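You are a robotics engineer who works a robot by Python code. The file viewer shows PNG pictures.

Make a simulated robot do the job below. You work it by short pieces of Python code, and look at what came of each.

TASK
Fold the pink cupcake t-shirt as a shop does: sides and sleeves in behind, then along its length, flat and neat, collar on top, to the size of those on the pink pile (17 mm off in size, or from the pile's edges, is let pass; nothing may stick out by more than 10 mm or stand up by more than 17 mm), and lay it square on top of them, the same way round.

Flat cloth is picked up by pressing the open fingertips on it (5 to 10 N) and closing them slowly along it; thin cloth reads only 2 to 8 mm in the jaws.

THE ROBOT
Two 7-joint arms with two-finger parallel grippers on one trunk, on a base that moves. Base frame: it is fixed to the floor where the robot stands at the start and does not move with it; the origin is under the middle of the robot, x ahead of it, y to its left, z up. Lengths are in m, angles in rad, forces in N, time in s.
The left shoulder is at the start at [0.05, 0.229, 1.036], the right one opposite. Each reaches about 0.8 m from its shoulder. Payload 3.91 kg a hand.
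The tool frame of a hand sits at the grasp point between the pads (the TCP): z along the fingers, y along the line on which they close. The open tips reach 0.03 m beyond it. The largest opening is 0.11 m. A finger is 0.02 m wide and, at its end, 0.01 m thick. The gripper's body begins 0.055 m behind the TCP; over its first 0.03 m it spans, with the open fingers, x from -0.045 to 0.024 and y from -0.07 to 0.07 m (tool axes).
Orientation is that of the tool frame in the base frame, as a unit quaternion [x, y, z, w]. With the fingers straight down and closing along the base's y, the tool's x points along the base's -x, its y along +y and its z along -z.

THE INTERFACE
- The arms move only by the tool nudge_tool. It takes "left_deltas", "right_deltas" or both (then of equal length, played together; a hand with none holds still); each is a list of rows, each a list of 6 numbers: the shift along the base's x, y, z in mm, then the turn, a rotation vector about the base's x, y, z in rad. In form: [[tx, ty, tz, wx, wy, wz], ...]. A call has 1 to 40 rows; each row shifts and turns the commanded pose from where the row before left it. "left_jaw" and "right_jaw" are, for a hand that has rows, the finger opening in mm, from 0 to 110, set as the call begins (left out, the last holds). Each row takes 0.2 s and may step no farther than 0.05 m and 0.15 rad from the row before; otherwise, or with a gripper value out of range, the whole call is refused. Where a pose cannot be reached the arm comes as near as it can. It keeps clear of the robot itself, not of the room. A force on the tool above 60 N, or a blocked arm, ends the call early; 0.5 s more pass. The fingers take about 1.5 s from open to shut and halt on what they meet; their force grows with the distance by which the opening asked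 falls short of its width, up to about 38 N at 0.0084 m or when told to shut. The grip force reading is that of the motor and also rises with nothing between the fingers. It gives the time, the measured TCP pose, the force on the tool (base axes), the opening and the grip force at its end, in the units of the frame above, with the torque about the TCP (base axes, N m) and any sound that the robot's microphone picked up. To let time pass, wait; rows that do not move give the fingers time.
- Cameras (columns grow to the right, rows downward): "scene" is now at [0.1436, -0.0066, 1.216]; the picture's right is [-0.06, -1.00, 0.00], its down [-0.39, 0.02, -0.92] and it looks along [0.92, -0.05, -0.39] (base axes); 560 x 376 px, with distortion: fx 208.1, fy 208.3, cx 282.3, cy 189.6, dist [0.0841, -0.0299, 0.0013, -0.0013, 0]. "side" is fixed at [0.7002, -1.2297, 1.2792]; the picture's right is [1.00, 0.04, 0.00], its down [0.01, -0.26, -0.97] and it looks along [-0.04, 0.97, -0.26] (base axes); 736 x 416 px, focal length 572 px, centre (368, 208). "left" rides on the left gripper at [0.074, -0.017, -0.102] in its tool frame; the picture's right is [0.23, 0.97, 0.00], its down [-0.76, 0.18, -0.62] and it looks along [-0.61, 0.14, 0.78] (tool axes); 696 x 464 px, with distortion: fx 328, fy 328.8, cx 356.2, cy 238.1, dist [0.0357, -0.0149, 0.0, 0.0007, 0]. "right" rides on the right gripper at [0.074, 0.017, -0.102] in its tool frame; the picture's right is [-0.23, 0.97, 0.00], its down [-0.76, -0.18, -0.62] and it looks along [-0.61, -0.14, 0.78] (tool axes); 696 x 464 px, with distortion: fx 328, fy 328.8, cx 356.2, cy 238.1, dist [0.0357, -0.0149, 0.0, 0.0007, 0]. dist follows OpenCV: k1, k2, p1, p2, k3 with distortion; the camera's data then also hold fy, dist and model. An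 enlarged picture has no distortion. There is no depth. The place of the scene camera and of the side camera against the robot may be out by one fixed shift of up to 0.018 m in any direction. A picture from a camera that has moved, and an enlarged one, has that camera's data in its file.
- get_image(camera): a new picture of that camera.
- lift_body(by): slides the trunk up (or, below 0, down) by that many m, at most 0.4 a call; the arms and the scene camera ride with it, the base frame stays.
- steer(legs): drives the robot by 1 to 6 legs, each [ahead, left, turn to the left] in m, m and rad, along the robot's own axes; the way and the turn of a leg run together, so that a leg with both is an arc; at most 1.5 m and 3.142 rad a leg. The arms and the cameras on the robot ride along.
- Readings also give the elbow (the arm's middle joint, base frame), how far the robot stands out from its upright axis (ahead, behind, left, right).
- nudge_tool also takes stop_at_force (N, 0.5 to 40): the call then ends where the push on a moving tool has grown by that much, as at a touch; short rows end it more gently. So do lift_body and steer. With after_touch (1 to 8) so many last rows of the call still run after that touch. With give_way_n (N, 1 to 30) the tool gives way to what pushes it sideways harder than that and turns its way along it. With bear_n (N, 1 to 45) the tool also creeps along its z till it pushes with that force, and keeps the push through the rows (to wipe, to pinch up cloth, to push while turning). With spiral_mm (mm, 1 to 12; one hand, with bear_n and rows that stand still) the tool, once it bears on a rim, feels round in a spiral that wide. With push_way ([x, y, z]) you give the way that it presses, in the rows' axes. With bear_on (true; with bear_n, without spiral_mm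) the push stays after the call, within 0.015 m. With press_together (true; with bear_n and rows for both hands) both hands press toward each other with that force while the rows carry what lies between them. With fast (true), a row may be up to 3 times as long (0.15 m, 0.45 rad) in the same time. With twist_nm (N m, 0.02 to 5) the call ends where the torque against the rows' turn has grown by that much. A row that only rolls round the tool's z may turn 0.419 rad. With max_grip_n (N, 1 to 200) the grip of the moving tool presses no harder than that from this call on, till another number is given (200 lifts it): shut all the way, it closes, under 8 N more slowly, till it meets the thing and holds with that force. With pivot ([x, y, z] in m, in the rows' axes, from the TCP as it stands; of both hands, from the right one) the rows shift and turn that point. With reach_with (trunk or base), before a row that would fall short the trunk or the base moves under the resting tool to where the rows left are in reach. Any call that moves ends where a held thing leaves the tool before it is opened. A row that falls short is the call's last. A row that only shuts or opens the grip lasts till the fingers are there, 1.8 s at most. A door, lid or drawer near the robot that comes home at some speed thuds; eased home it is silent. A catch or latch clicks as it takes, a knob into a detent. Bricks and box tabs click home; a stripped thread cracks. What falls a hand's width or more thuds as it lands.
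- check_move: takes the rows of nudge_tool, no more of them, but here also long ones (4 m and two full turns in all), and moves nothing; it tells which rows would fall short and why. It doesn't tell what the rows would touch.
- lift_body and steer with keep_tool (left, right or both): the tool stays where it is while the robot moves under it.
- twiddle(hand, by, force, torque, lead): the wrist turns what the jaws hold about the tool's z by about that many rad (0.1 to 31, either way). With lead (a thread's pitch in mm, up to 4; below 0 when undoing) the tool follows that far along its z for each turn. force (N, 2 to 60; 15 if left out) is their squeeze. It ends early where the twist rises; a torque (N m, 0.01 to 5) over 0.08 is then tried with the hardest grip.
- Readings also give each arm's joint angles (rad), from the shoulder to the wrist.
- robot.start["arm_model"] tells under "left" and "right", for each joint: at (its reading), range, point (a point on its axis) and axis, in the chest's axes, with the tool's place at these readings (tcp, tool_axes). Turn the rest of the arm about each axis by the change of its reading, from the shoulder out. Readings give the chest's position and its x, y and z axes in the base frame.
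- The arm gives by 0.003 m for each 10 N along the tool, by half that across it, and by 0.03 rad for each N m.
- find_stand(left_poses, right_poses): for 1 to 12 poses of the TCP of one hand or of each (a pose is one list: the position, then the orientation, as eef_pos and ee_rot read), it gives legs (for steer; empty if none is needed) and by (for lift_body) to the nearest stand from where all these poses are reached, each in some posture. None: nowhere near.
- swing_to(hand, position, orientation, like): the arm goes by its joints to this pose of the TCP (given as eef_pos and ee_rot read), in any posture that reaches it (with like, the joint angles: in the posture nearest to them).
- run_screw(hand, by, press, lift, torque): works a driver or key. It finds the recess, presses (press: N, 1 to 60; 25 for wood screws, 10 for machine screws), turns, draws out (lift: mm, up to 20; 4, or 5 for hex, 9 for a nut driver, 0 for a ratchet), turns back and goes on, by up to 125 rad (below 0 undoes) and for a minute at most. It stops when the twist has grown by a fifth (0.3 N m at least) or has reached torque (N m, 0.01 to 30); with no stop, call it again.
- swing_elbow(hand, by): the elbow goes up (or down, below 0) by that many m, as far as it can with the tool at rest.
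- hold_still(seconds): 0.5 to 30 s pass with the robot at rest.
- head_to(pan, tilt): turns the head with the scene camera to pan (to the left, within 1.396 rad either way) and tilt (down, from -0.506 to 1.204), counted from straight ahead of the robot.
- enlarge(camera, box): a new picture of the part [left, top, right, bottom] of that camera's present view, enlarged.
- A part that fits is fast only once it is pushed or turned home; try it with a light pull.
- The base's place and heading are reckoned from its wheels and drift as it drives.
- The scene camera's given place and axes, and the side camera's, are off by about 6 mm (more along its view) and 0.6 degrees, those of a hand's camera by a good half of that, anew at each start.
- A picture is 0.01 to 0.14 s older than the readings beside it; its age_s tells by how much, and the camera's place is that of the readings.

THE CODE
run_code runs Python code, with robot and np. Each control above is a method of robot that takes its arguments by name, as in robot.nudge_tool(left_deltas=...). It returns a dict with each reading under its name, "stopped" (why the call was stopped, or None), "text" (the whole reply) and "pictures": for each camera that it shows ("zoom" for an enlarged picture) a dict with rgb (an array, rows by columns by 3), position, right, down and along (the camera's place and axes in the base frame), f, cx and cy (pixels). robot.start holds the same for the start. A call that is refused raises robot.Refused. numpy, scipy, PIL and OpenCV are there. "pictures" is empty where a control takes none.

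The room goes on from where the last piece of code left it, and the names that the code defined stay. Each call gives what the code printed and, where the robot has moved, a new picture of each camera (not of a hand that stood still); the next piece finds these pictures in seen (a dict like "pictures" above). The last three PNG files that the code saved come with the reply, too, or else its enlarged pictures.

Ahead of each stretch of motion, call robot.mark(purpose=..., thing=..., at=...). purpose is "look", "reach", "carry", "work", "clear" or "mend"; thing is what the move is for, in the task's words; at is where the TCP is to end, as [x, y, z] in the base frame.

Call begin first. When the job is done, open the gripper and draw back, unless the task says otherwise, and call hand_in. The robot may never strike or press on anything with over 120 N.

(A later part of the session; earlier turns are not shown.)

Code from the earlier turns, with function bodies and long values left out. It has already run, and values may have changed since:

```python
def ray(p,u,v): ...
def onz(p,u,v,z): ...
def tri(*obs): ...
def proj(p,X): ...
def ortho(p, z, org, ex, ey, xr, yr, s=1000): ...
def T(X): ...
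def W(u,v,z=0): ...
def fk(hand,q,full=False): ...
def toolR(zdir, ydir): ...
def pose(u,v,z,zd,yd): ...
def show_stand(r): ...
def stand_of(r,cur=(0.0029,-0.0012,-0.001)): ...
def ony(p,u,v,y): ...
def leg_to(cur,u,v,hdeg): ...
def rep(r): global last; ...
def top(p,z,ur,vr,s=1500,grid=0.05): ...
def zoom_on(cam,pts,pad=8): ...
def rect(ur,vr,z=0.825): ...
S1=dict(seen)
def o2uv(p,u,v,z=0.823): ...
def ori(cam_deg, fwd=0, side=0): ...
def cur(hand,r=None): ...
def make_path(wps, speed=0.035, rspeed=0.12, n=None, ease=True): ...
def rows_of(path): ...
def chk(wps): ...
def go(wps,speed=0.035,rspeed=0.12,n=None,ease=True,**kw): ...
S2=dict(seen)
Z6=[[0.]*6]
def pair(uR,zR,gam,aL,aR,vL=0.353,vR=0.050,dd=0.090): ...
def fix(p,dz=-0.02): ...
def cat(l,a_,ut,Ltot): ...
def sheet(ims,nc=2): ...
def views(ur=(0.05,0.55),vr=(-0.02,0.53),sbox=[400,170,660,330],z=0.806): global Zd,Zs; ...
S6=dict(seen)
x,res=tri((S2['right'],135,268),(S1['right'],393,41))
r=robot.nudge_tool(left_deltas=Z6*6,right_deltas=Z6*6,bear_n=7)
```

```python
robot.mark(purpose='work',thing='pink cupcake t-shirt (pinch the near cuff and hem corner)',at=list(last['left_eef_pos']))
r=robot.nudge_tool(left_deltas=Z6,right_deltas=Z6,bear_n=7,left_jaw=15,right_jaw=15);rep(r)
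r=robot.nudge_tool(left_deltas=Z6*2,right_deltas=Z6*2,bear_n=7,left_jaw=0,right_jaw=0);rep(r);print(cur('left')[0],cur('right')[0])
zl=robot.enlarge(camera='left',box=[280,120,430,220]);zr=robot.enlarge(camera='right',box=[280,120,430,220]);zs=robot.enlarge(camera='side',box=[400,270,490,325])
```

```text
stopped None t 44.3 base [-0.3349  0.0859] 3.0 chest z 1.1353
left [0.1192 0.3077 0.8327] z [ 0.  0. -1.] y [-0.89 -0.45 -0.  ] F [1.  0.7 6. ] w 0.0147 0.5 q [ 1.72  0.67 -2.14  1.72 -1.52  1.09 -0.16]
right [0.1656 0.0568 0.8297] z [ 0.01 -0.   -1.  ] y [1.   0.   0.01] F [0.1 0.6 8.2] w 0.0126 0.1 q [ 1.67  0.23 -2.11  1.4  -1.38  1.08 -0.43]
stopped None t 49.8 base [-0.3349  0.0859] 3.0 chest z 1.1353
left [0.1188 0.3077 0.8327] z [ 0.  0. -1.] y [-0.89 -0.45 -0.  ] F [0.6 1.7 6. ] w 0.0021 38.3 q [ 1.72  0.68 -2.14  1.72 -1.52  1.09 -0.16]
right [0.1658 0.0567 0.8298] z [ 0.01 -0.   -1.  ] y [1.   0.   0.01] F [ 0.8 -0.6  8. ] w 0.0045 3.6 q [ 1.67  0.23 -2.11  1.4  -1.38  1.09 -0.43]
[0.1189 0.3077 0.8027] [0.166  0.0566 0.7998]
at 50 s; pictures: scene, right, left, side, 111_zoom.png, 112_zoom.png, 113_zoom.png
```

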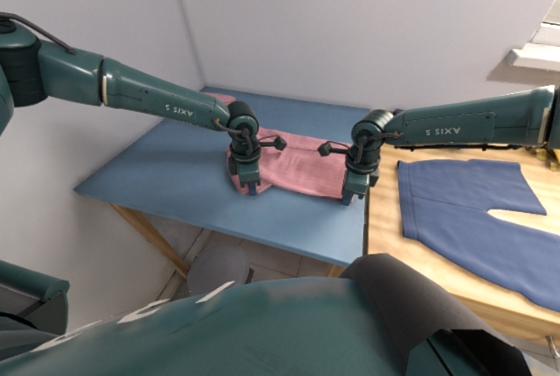

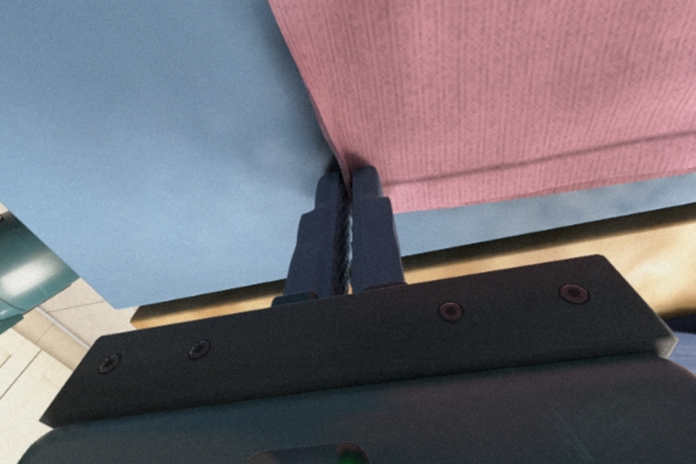

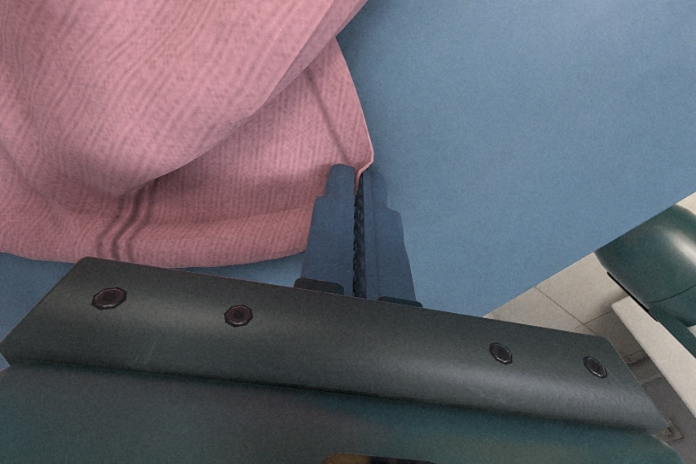

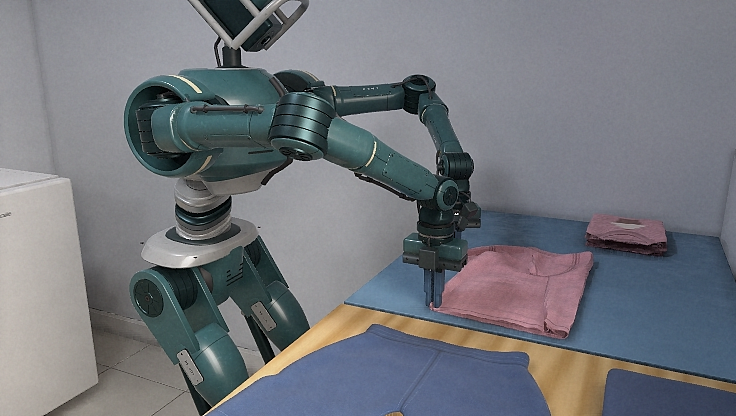

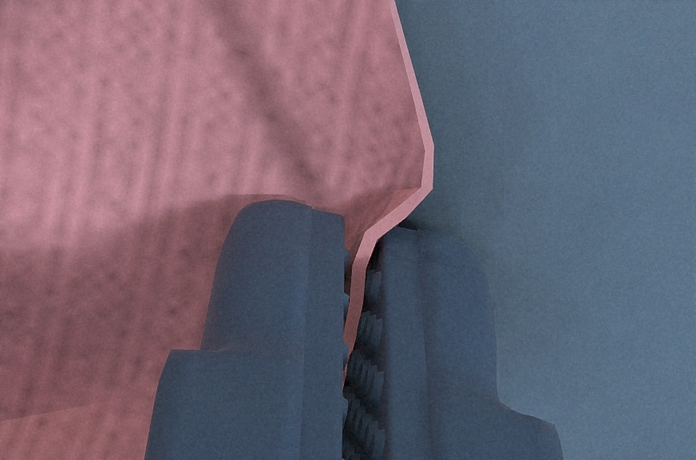

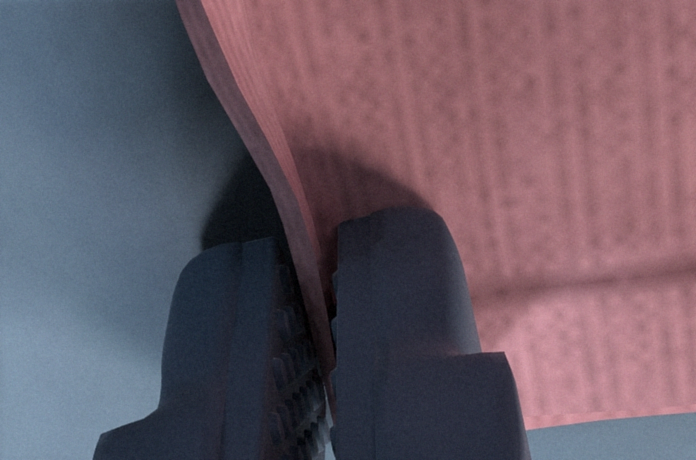

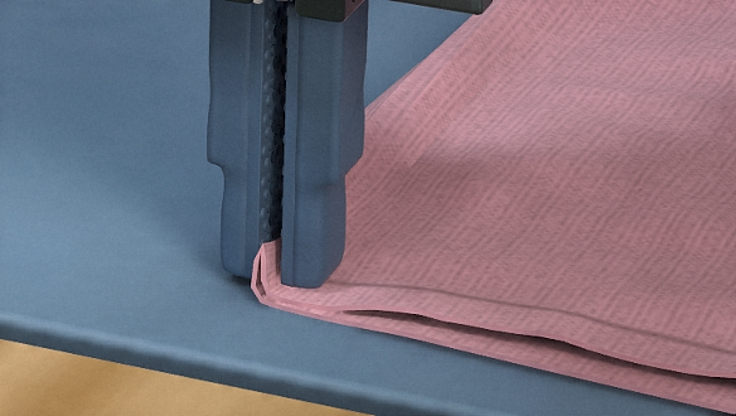

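```python
robot.mark(purpose='work',thing='pink cupcake t-shirt (draw the near side and sleeve out straight)',at=list(W(0.0,0.368,0.905)))
vR=0.0566;vL=0.368
r=go({'left':[((0.10,0.328,0.828),ori(-72)),((0.065,0.358,0.858),ori(-85)),((-0.005,vL,0.878),ori(-90))],
      'right':[((0.162,vR,0.808),ori(90)),((0.147,vR,0.820),ori(90)),((0.075,vR,0.834),ori(90))]},speed=0.018,rspeed=0.08,left_jaw=0,right_jaw=0)
views(ur=(-0.02,0.45),sbox=[380,220,590,340])
```

```text
rows 12 max step 19.2 0.068
stopped None t 52.7 base [-0.3349  0.0859] 3.0 chest z 1.1367
left [-0.0056  0.3682  0.9052] z [-0.  0. -1.] y [-1. -0.  0.] F [0.2 0.1 0. ] w 0.0021 37.8 q [ 1.92  1.17 -2.12  2.26 -1.61  1.31 -0.56]
right [0.0742 0.0563 0.8609] z [-0.01 -0.   -1.  ] y [ 1.   -0.01 -0.01] F [0.1 0.4 0.1] w 0.0022 38.1 q [ 1.8   0.31 -2.12  1.81 -1.44  1.07 -0.11]
 tip left [-0.0057  0.3682  0.8752] aim [-0.005  0.368  0.878]
 tip right [0.0739 0.0562 0.8309] aim [0.075  0.0566 0.834 ]
["left joints allow a turn about the tool's z of: [2.443, -3.491]", "right joints allow a turn about the tool's z of: [3.316, -2.793]"]
at 53 s; pictures: scene, right, left, side, t1.png, t2.png
```

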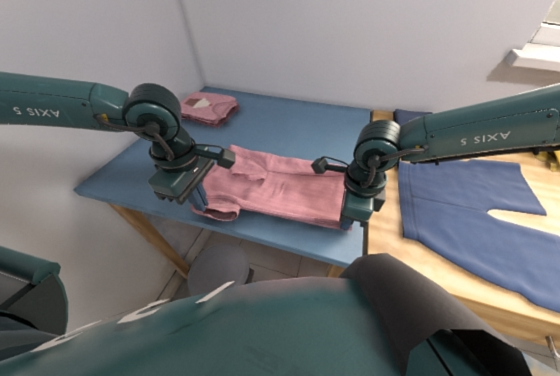

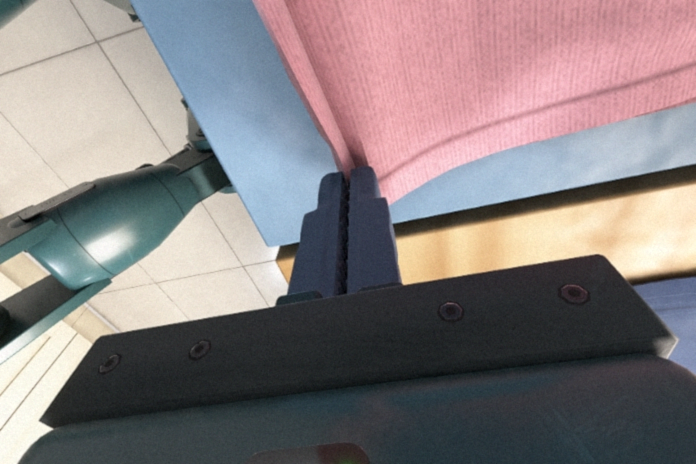

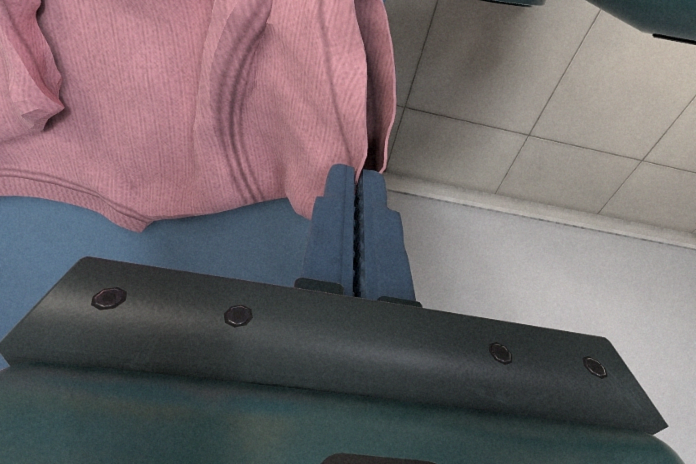

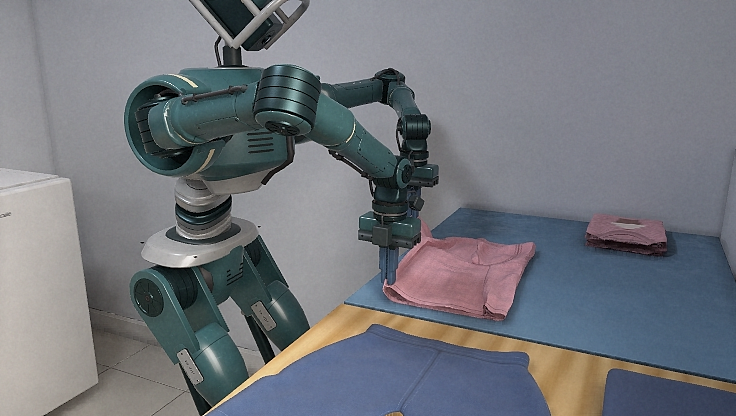

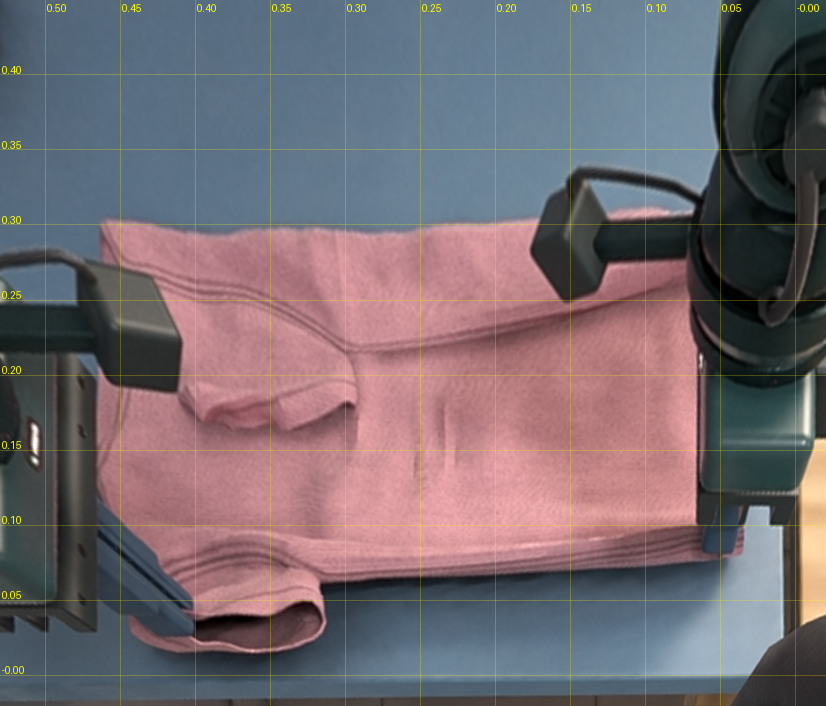

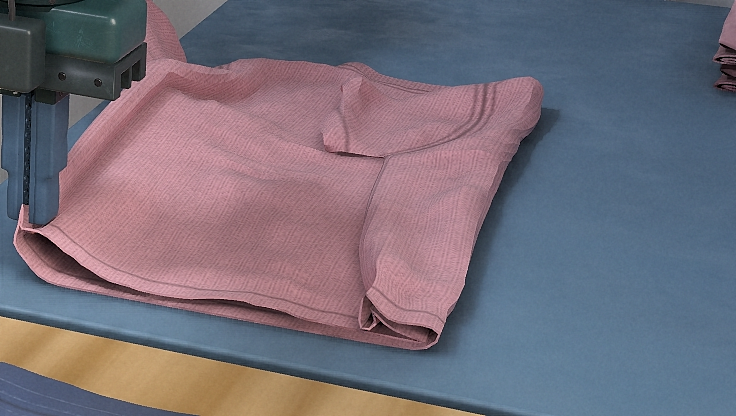

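```python
w={'left':[((-0.028,vL,0.905),ori(-90)),((-0.018,vL,0.938),ori(-90)),((0.035,vL,0.948),ori(-90))],
   'right':[((0.040,vR,0.843),ori(90)),((0.022,vR,0.856),ori(90)),((0.045,vR,0.858),ori(90))]}
c_=chk({h_:[cur(h_)]+x for h_,x in w.items()})
if 'every row' in c_['text']:
    robot.mark(purpose='work',thing='pink cupcake t-shirt (fold in the near side and sleeve)',at=list(W(0.2,0.368,0.855)))
    r=go(w,speed=0.018)
    views(ur=(-0.02,0.35),sbox=[350,200,560,330])
    Zd2=Zd;top(fix(Zd),0.808,(-0.02,0.35),(-0.02,0.53),1500).save('t3.png')
```

```text
every row is in reach
rows 9 max step 19.3 0.005
stopped None t 55.4 base [-0.3349  0.0859] 3.0 chest z 1.1355
left [0.0348 0.3683 0.9778] z [-0. -0. -1.] y [-1.    0.01  0.  ] F [-0.3  0.1  0.1] w 0.0021 38.0 q [ 2.04  1.09 -2.01  2.11 -1.4   1.45 -0.67]
right [0.0456 0.0565 0.8878] z [-0. -0. -1.] y [ 1.  0. -0.] F [-0.1  0.1  0.1] w 0.0022 38.4 q [ 1.88  0.33 -2.1   1.94 -1.43  1.08 -0.03]
 tip left [0.0348 0.3683 0.9478] aim [0.035 0.368 0.948]
 tip right [0.0455 0.0565 0.8578] aim [0.045  0.0566 0.858 ]
["left joints allow a turn about the tool's z of: [2.269, -3.665]", "right joints allow a turn about the tool's z of: [3.316, -2.967]"]
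at 55 s; pictures: scene, right, left, side, t1.png, t2.png, t3.png
```

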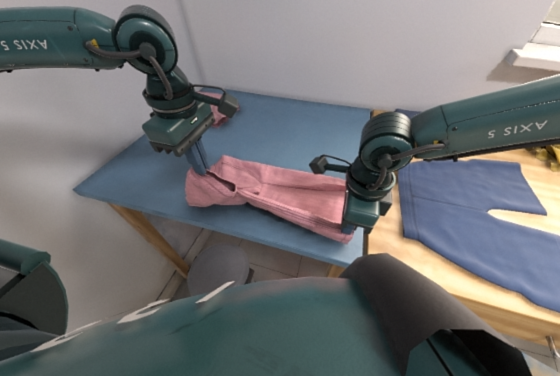

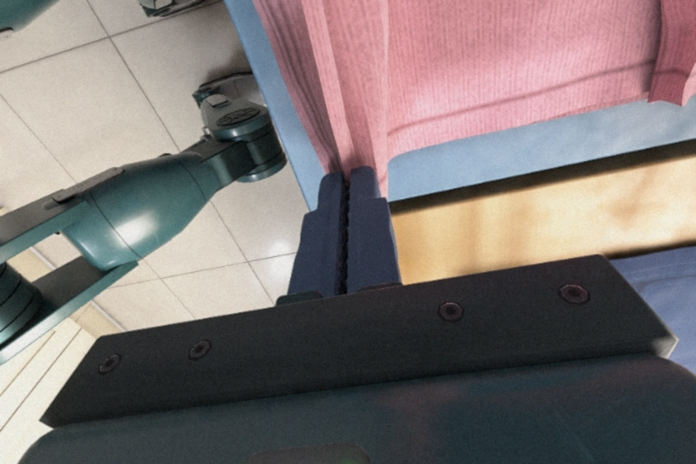

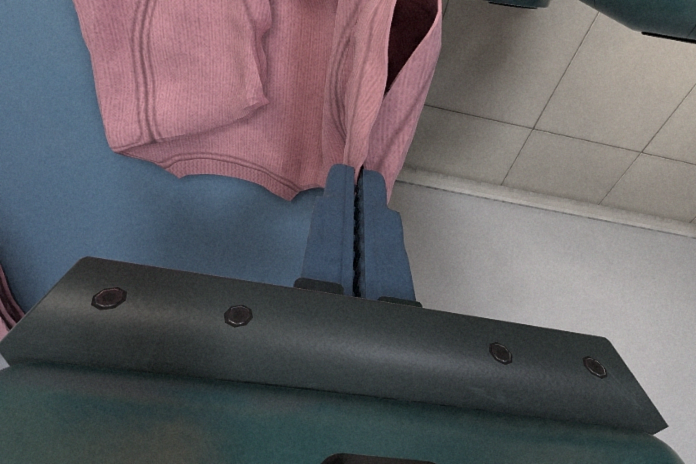

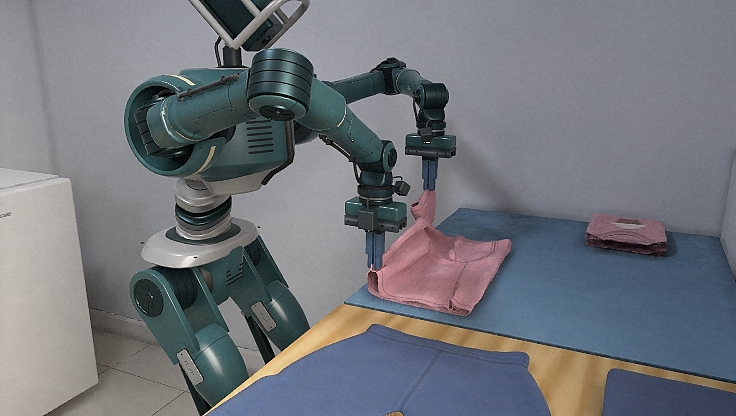

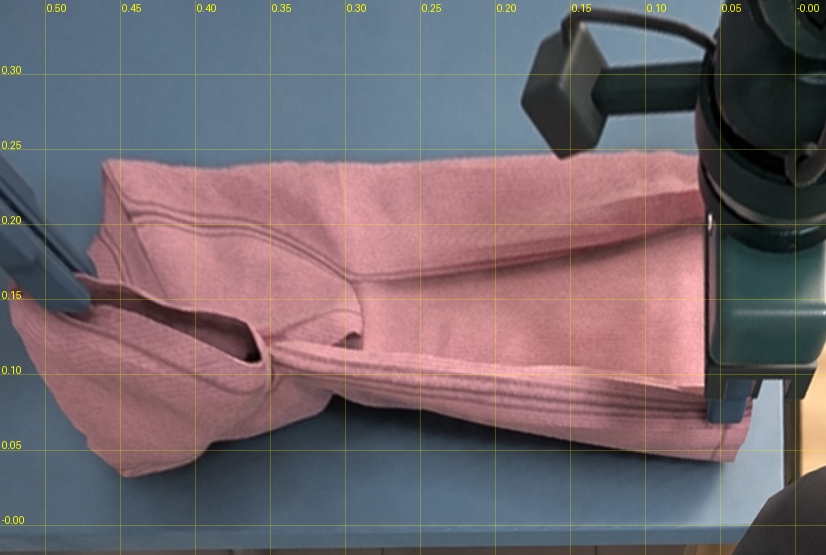

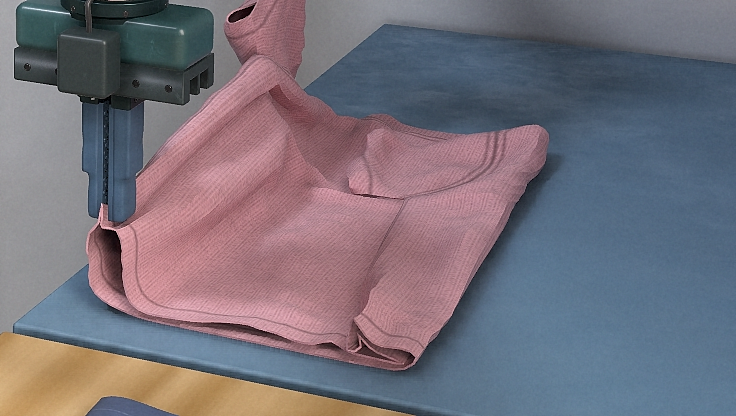

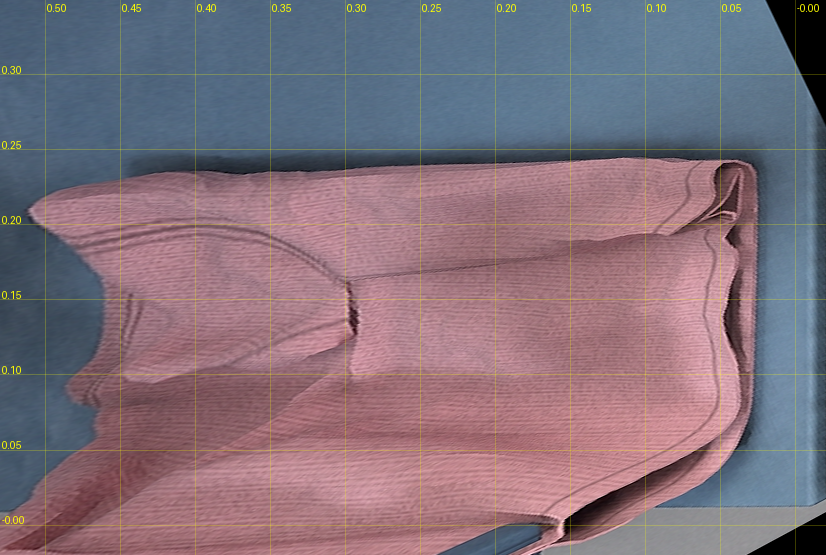

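```python
S7=dict(seen)
print('far fold L',T(onz(S7['left'],110,150,0.812)),T(onz(S7['left'],73,0,0.812)),'HPS',T(onz(S7['left'],179,178,0.806)),T(onz(S7['left'],291,201,0.808)))
print('far R',T(onz(S7['right'],682,105,0.808)),T(onz(S7['right'],648,100,0.808)))
w={'left':[((0.10,vL,0.922),ori(-90)),((0.158,vL,0.868),ori(-90)),((0.200,vL+0.001,0.832),ori(-90))],
   'right':[((0.073,vR,0.852),ori(90)),((0.098,vR,0.834),ori(90)),((0.116,vR,0.820),ori(90))]}
r=go(w,speed=0.02)
views(ur=(-0.02,0.35),sbox=[350,200,560,330])
top(fix(Zd),0.81,(-0.02,0.35),(-0.02,0.53),1500).save('t3.png')
```

```text
far fold L [0.2283 0.4551 0.812 ] [0.2281 0.3499 0.812 ] HPS [0.1778 0.4735 0.806 ] [0.0751 0.474  0.808 ]
far R [0.2148 0.0399 0.808 ] [0.197  0.0466 0.808 ]
rows 13 max step 18.9 0.002
stopped None t 58.4 base [-0.3349  0.0859] 3.0 chest z 1.1365
left [0.1999 0.3681 0.8618] z [ 0. -0. -1.] y [-1.  0. -0.] F [-0.4  0.5  0.4] w 0.0021 37.9 q [ 1.66  0.66 -2.    1.33 -1.4   1.22 -1.  ]
right [0.1159 0.0568 0.8498] z [ 0. -0. -1.] y [1. 0. 0.] F [0.1 0.3 0. ] w 0.0022 38.3 q [ 1.75  0.29 -2.11  1.65 -1.42  1.08 -0.25]
 tip left [0.2    0.3681 0.8318] aim [0.2   0.369 0.832]
 tip right [0.116  0.0567 0.8198] aim [0.116  0.0566 0.82  ]
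["left joints allow a turn about the tool's z of: [1.92, -4.014]", "right joints allow a turn about the tool's z of: [3.491, -2.618]"]
at 58 s; pictures: scene, right, left, side, t1.png, t2.png, t3.png
```

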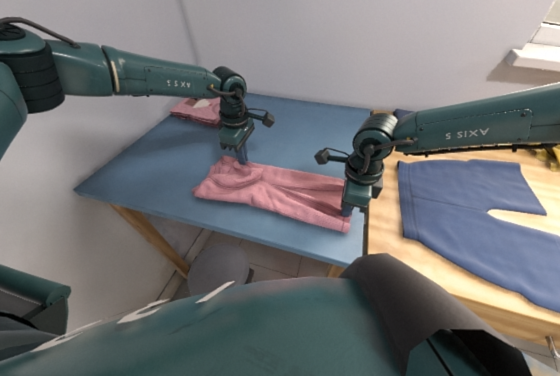

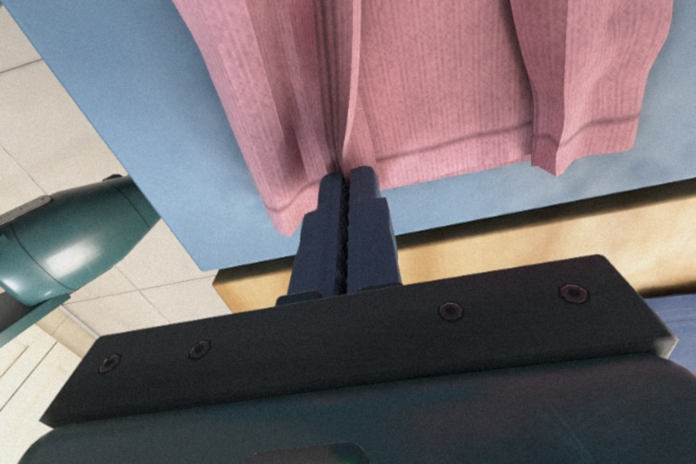

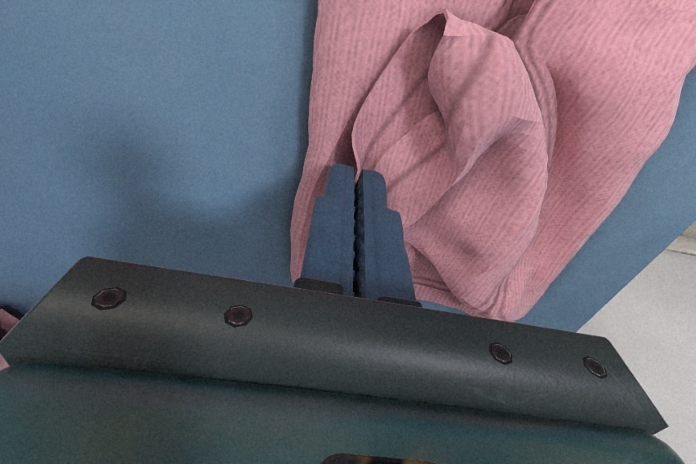

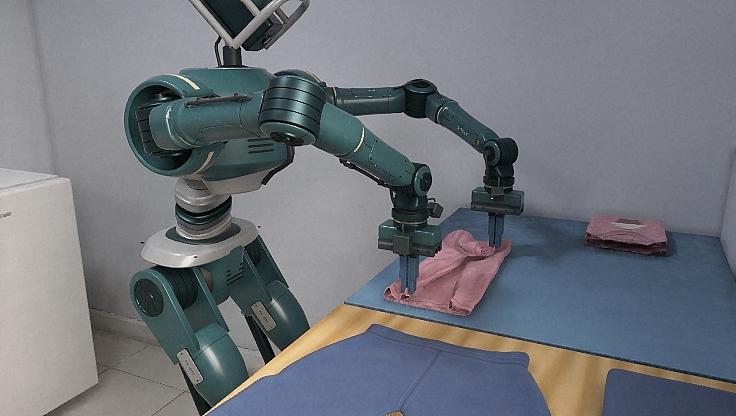

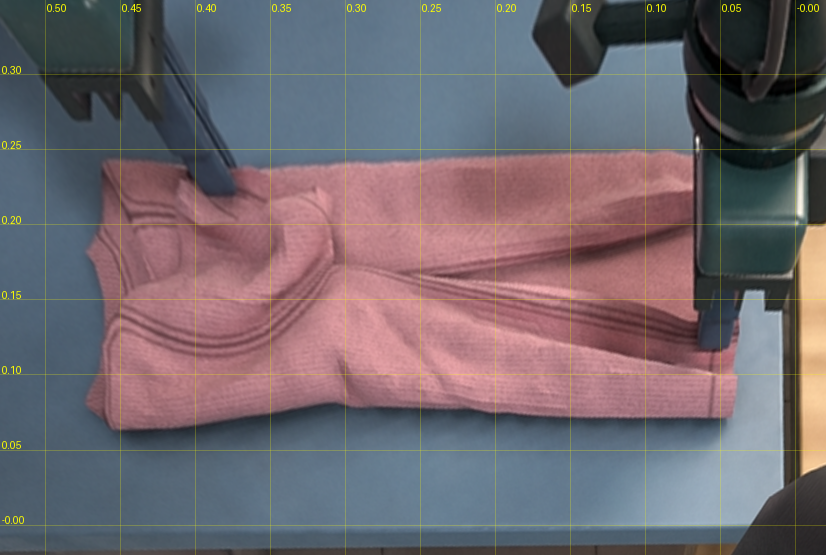

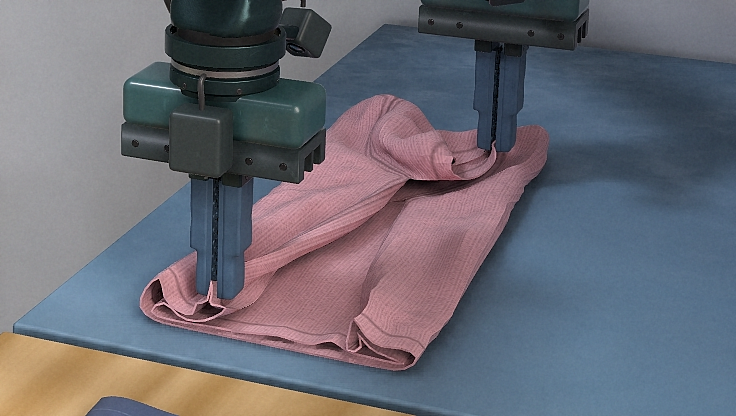

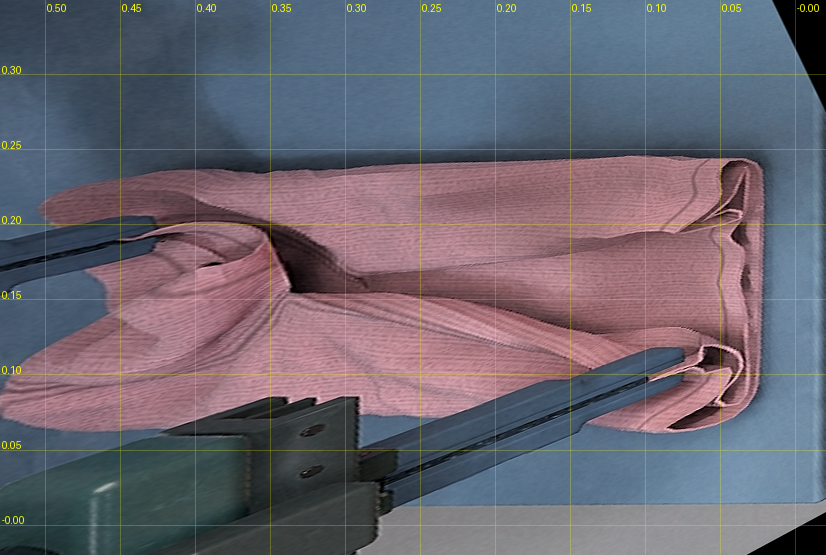

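```python
S8=dict(seen)
a1=robot.enlarge(camera='left',box=[260,0,696,330])['pictures']['zoom']
a2=robot.enlarge(camera='scene',box=[185,145,285,215])['pictures']['zoom']
a3=robot.enlarge(camera='side',box=[425,218,520,272])['pictures']['zoom']
```

```text
at 58 s; pictures: 131_zoom.png, 132_zoom.png, 133_zoom.png
```

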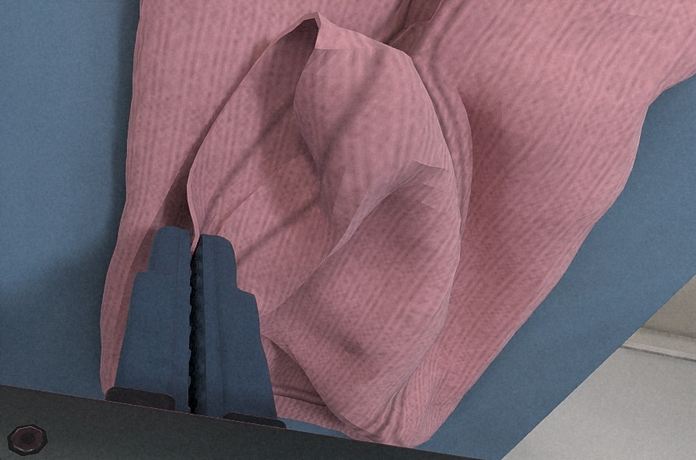

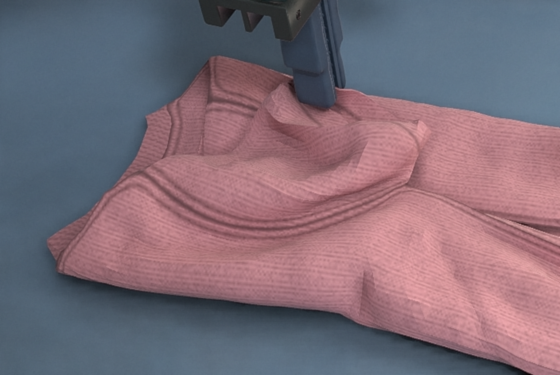

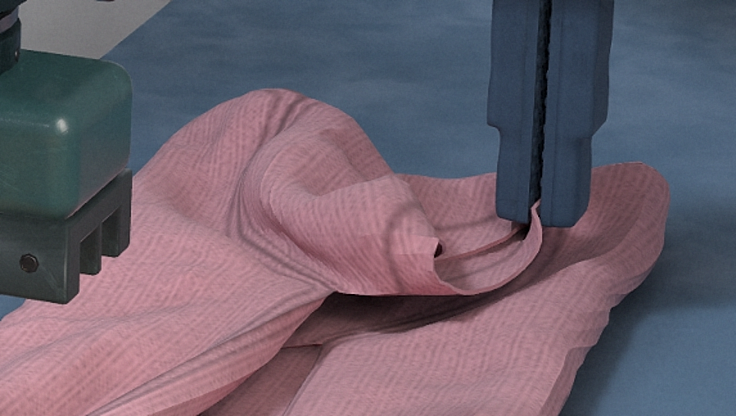

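```python
a2f,a3f=fix(a2),fix(a3)
print('grip',proj(a2f,W(*cur('left')[0])),proj(a3f,W(*cur('left')[0])),proj(a1,W(*cur('left')[0])))
for nm,obs in [('cuff bottom',[(a1,318,14),(a2f,422,125),(a3f,437,240)]),('armpit',[(a2f,408,187),(a3f,333,292)]),('armhole top',[(a1,385,435),(a2f,135,175),(a3f,268,92)]),('ridge',[(a1,445,168),(a3f,275,180)]),('far shoulder',[(a2f,212,58),(a3f,640,163)])]:
    x,res=tri(*obs);print(nm,T(x),np.round(res,4))
for z in (0.82,0.83,0.84): print(z,'cuff top',T(onz(a2f,283,85,z)),'fold corner',T(onz(a2f,62,272,z-0.01)))
```

```text
grip [[316.7663  97.2916]] [[508.0914 212.8642]] [[193.9959 260.398 ]]
cuff bottom [0.1908 0.2997 0.8416] [0.0031 0.0032 0.0048]
armpit [0.1633 0.3011 0.8205] [0.0026 0.0026]
armhole top [0.1074 0.4243 0.8424] [0.0009 0.0009 0.0001]
ridge [0.1433 0.3199 0.8468] [0.0029 0.0029]
far shoulder [0.2218 0.4464 0.8262] [0.0021 0.0021]
0.82 cuff top [0.2157 0.3984 0.82  ] fold corner [0.0616 0.4497 0.81  ]
0.83 cuff top [0.2056 0.3918 0.83  ] fold corner [0.0553 0.4421 0.82  ]
0.84 cuff top [0.1956 0.3852 0.84  ] fold corner [0.049  0.4345 0.83  ]
at 58 s; pictures: none, as the robot has not moved
```

```python
r=go({'left':[((0.209,0.352,0.829),ori(-93))],'right':[((0.120,vR,0.816),ori(90))]},n=3)
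robot.mark(purpose='clear',thing='pink cupcake t-shirt (let go of the near side)',at=list(W(0.25,0.352,0.87)))
r=go({'left':[((0.221,0.352,0.829),ori(-93))],'right':[((0.132,vR,0.816),ori(90))]},n=3,left_jaw=28,right_jaw=28)
r=go({'left':[((0.238,0.350,0.831),ori(-93,3)),((0.252,0.349,0.845),ori(-93,5))],'right':[((0.149,vR,0.818),ori(90)),((0.162,vR,0.835),ori(90))]},n=5)
views(ur=(-0.02,0.35),sbox=[370,215,540,325])
```

```text
rows 3 max step 6.2 0.017
stopped None t 59.4 base [-0.3349  0.0859] 3.0 chest z 1.1365
left [0.2093 0.3526 0.8588] z [ 0.  0. -1.] y [-1.    0.05 -0.  ] F [-0.1  0.4  0.4] w 0.0021 37.7 q [ 1.64  0.61 -1.99  1.28 -1.4   1.22 -1.03]
right [0.1191 0.0561 0.8461] z [ 0.    0.01 -1.  ] y [ 1. -0.  0.] F [-0.1  0.3  0. ] w 0.0022 38.1 q [ 1.74  0.29 -2.11  1.63 -1.42  1.07 -0.26]
 tip left [0.2094 0.3526 0.8288] aim [0.209 0.352 0.829]
 tip right [0.1192 0.0563 0.8161] aim [0.12   0.0566 0.816 ]
["left joints allow a turn about the tool's z of: [1.92, -4.189]", "right joints allow a turn about the tool's z of: [3.491, -2.618]"]
rows 3 max step 4.3 0.003
stopped None t 60.6 base [-0.3349  0.0859] 3.0 chest z 1.1365
left [0.2201 0.3523 0.8597] z [ 0.    0.01 -1.  ] y [-1.    0.05  0.  ] F [-0.2  0.5  0.3] w 0.0281 0.1 q [ 1.63  0.57 -1.98  1.22 -1.39  1.24 -1.07]
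right [0.1329 0.0568 0.8466] z [-0. -0. -1.] y [ 1.  0. -0.] F [-0.1 -0.3  0.2] w 0.0282 0.1 q [ 1.72  0.27 -2.1   1.56 -1.4   1.1  -0.32]
 tip left [0.2201 0.3525 0.8297] aim [0.221 0.352 0.829]
 tip right [0.1327 0.0567 0.8166] aim [0.132  0.0566 0.816 ]
["left joints allow a turn about the tool's z of: [1.92, -4.189]", "right joints allow a turn about the tool's z of: [3.491, -2.618]"]
rows 5 max step 10.1 0.027
stopped None t 62.4 base [-0.3349  0.0859] 3.0 chest z 1.1365
left [0.2504 0.3489 0.8745] z [ 0.08 -0.   -1.  ] y [-1.    0.05 -0.08] F [-0.2  0.4  0.1] w 0.0281 0.1 q [ 1.64  0.53 -1.96  1.13 -1.4   1.21 -1.1 ]
right [0.1615 0.0567 0.8647] z [ 0. -0. -1.] y [ 1. -0.  0.] F [-0.1 -0.  -0.1] w 0.0282 0.1 q [ 1.73  0.26 -2.06  1.46 -1.35  1.15 -0.4 ]
 tip left [0.2528 0.3488 0.8446] aim [0.252 0.349 0.845]
 tip right [0.1616 0.0567 0.8347] aim [0.162  0.0566 0.835 ]
["left joints allow a turn about the tool's z of: [1.92, -4.189]", "right joints allow a turn about the tool's z of: [3.665, -2.618]"]
at 62 s; pictures: scene, right, left, side, t1.png, t2.png
```

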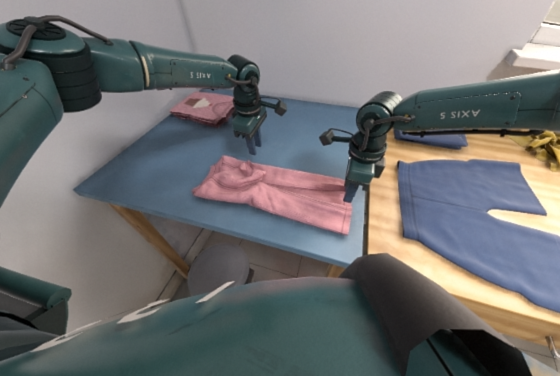

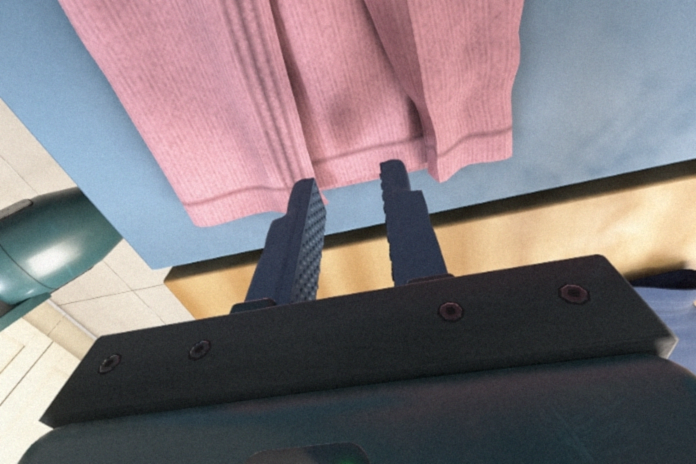

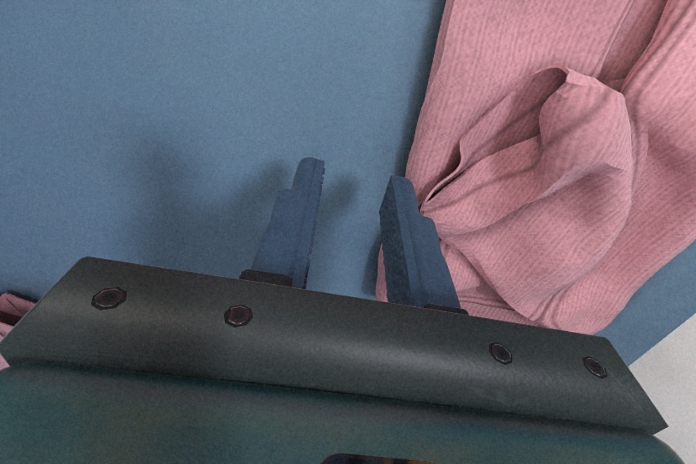

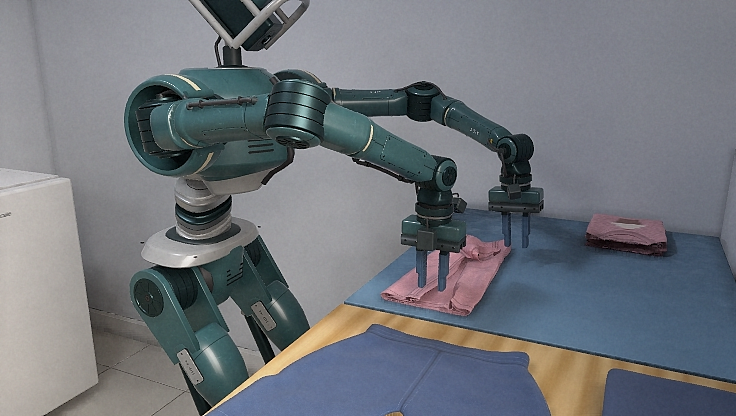

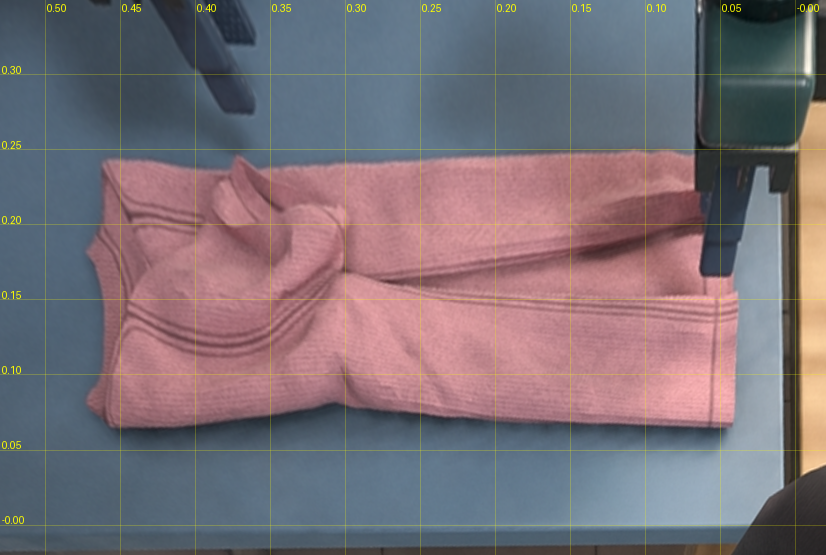

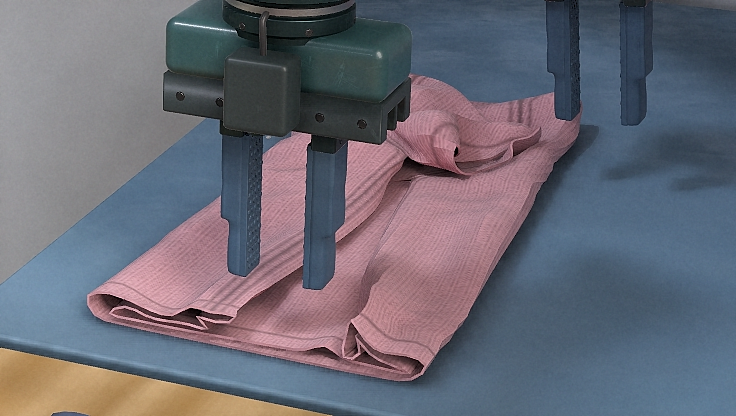

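```python
S9=dict(seen)
a1=robot.enlarge(camera='left',box=[370,30,696,350])['pictures']['zoom']
a2=robot.enlarge(camera='scene',box=[190,148,280,208])['pictures']['zoom']
a3=robot.enlarge(camera='side',box=[440,222,520,268])['pictures']['zoom']
```

```text
at 62 s; pictures: 141_zoom.png, 142_zoom.png, 143_zoom.png
```

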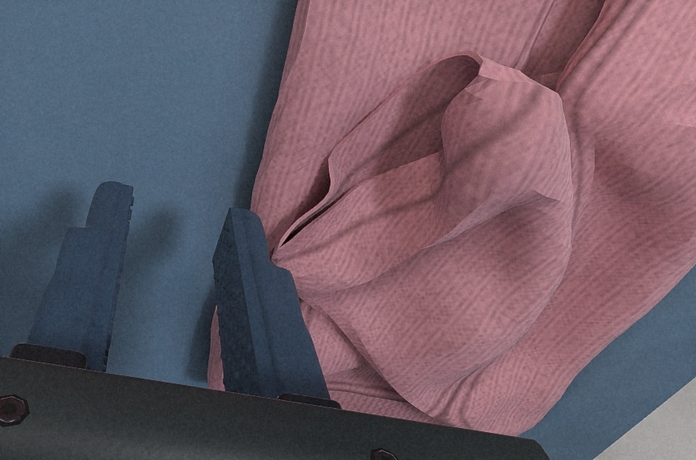

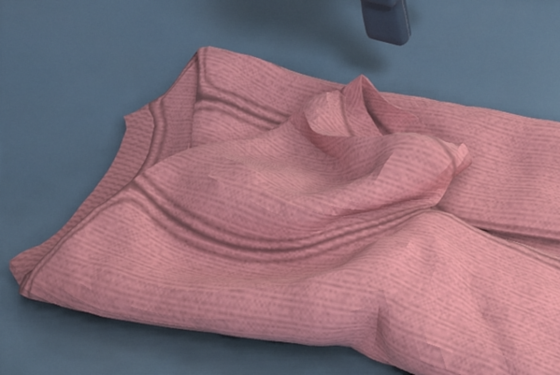

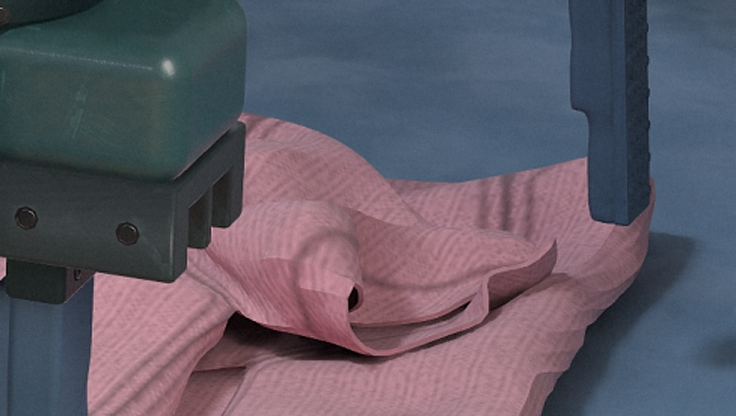

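```python
robot.mark(purpose='mend',thing='pink cupcake t-shirt (smooth the rumpled sleeve)',at=list(W(0.185,0.337,0.84)))
r=go({'left':[((0.225,0.343,0.868),ori(-62,2)),((0.188,0.337,0.862),ori(-36)),((0.186,0.336,0.822),ori(-35))],
      'right':[((0.14,0.052,0.86),ori(112,7)),((0.115,0.048,0.875),ori(135,14)),((0.10,0.046,0.88),ori(148,18))]},speed=0.025,left_jaw=32)
r=robot.nudge_tool(left_deltas=Z6*8,bear_n=3);rep(r);print(cur('left')[0])
a1=robot.enlarge(camera='left',box=[180,0,600,280]);a3=robot.enlarge(camera='side',box=[440,222,520,268])
```

```text
rows 13 max step 17.2 0.111
stopped None t 65.6 base [-0.3349  0.0859] 3.0 chest z 1.1372
left [0.1846 0.3364 0.8514] z [ 0.  0. -1.] y [-0.57 -0.82 -0.  ] F [-0.2  0.5  0.6] w 0.0321 0.1 q [ 1.7   0.61 -2.09  1.42 -1.39  1.15  0.08]
right [0.0907 0.0457 0.9085] z [ 0.31  0.   -0.95] y [0.5  0.85 0.17] F [-0.1 -0.   0.1] w 0.0282 0.1 q [ 1.96  0.34 -2.15  2.02 -1.76  1.06 -0.83]
 tip left [0.1847 0.3365 0.8214] aim [0.186 0.336 0.822]
 tip right [0.1    0.0459 0.88  ] aim [0.1   0.046 0.88 ]
["left joints allow a turn about the tool's z of: [2.967, -2.967]", "right joints allow a turn about the tool's z of: [4.363, -2.094]"]
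stopped None t 67.5 base [-0.3349  0.0859] 3.0 chest z 1.1372
left [0.1847 0.3367 0.8441] z [ 0.  0. -1.] y [-0.57 -0.82 -0.  ] F [-0.3  0.4  0.6] w 0.0321 0.1 q [ 1.68  0.61 -2.09  1.41 -1.4   1.14  0.08]
right [0.0909 0.0458 0.9086] z [ 0.31  0.   -0.95] y [0.5  0.85 0.17] F [-0.2 -0.1 -0.1] w 0.0282 0.1 q [ 1.96  0.34 -2.15  2.02 -1.76  1.06 -0.83]
[0.1848 0.3368 0.8141]
at 68 s; pictures: scene, right, left, side, 146_zoom.png, 147_zoom.png
```

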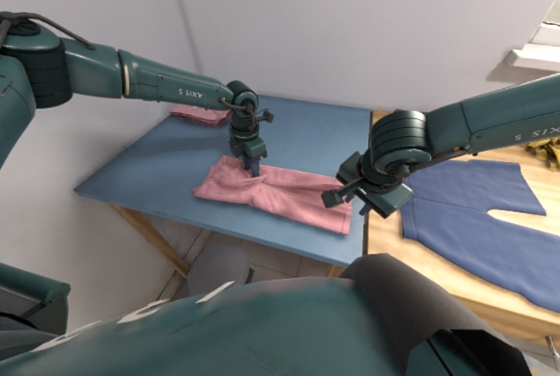

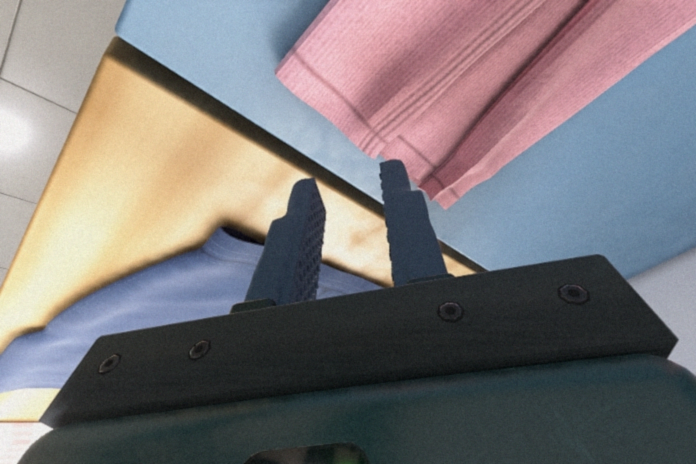

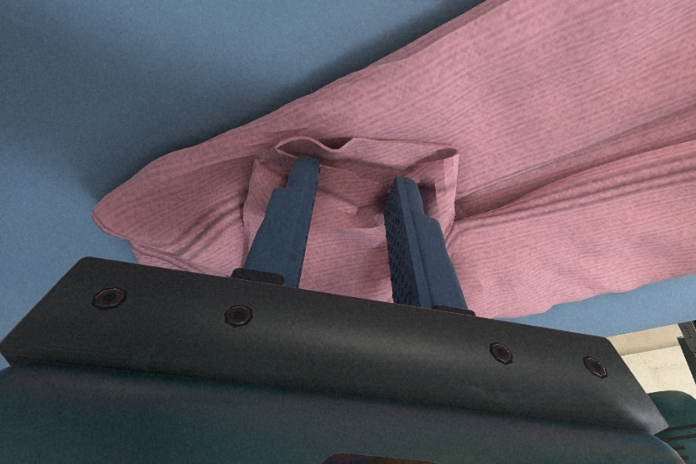

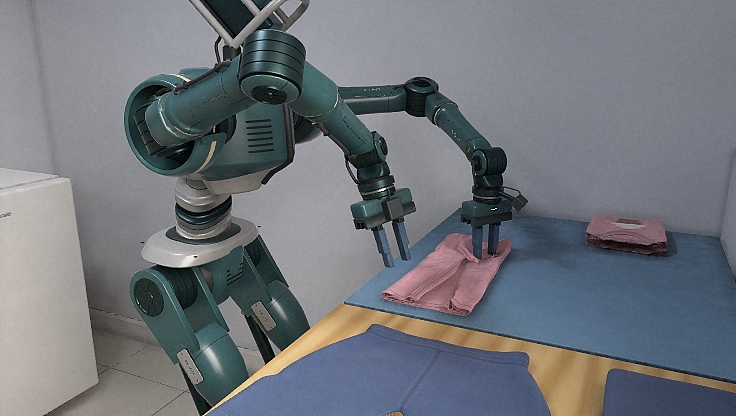

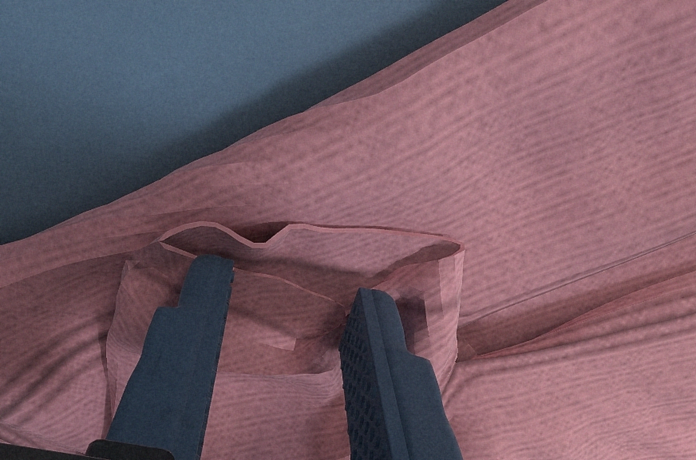

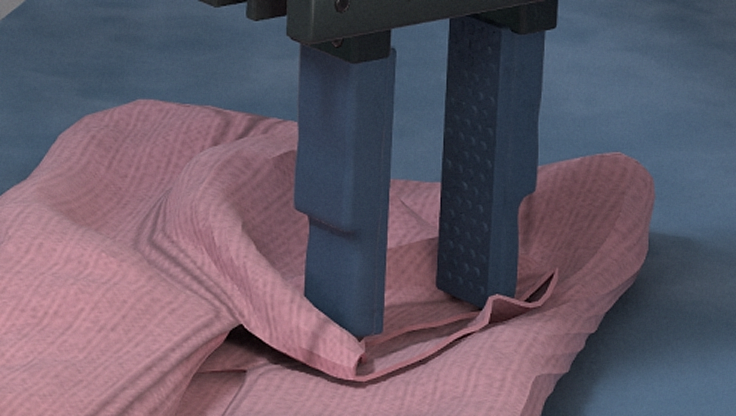

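```python
r=go({'left':[((0.184,0.3368,0.810),ori(-35))]},n=1)
r=go({'left':[((0.175,0.339,0.810),ori(-35))]},n=4,left_jaw=80)
a1=robot.enlarge(camera='left',box=[140,0,620,320]);a3=robot.enlarge(camera='side',box=[440,222,520,268]);a2=robot.enlarge(camera='scene',box=[190,148,280,208])
```

```text
rows 1 max step 4.2 0.005
stopped None t 68.2 base [-0.3349  0.0859] 3.0 chest z 1.1372
left [0.1848 0.3363 0.8402] z [ 0.  0. -1.] y [-0.57 -0.82 -0.01] F [-0.1  0.8  1.4] w 0.0321 0.0 q [ 1.68  0.61 -2.09  1.41 -1.4   1.13  0.08]
right [0.0909 0.0459 0.9086] z [ 0.31  0.   -0.95] y [0.5  0.85 0.17] F [-0.1  0.1  0. ] w 0.0282 0.0 q [ 1.96  0.34 -2.15  2.02 -1.76  1.06 -0.83]
 tip left [0.1849 0.3364 0.8102] aim [0.184  0.3368 0.81  ]
["left joints allow a turn about the tool's z of: [2.967, -2.967]"]
rows 4 max step 3.5 0.002
stopped None t 69.4 base [-0.3349  0.0859] 3.0 chest z 1.1372
left [0.1747 0.3395 0.8401] z [-0.   -0.01 -1.  ] y [-0.57 -0.82  0.01] F [0.5 0.1 1.6] w 0.08 0.0 q [ 1.68  0.64 -2.1   1.46 -1.41  1.12  0.09]
right [0.0909 0.0458 0.9086] z [ 0.31  0.   -0.95] y [0.5  0.85 0.17] F [-0.   0.1  0. ] w 0.0282 0.1 q [ 1.96  0.34 -2.15  2.02 -1.76  1.06 -0.83]
 tip left [0.1747 0.3392 0.8101] aim [0.175 0.339 0.81 ]
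["left joints allow a turn about the tool's z of: [2.967, -2.967]"]
at 69 s; pictures: scene, left, side, 151_zoom.png, 152_zoom.png, 153_zoom.png
```

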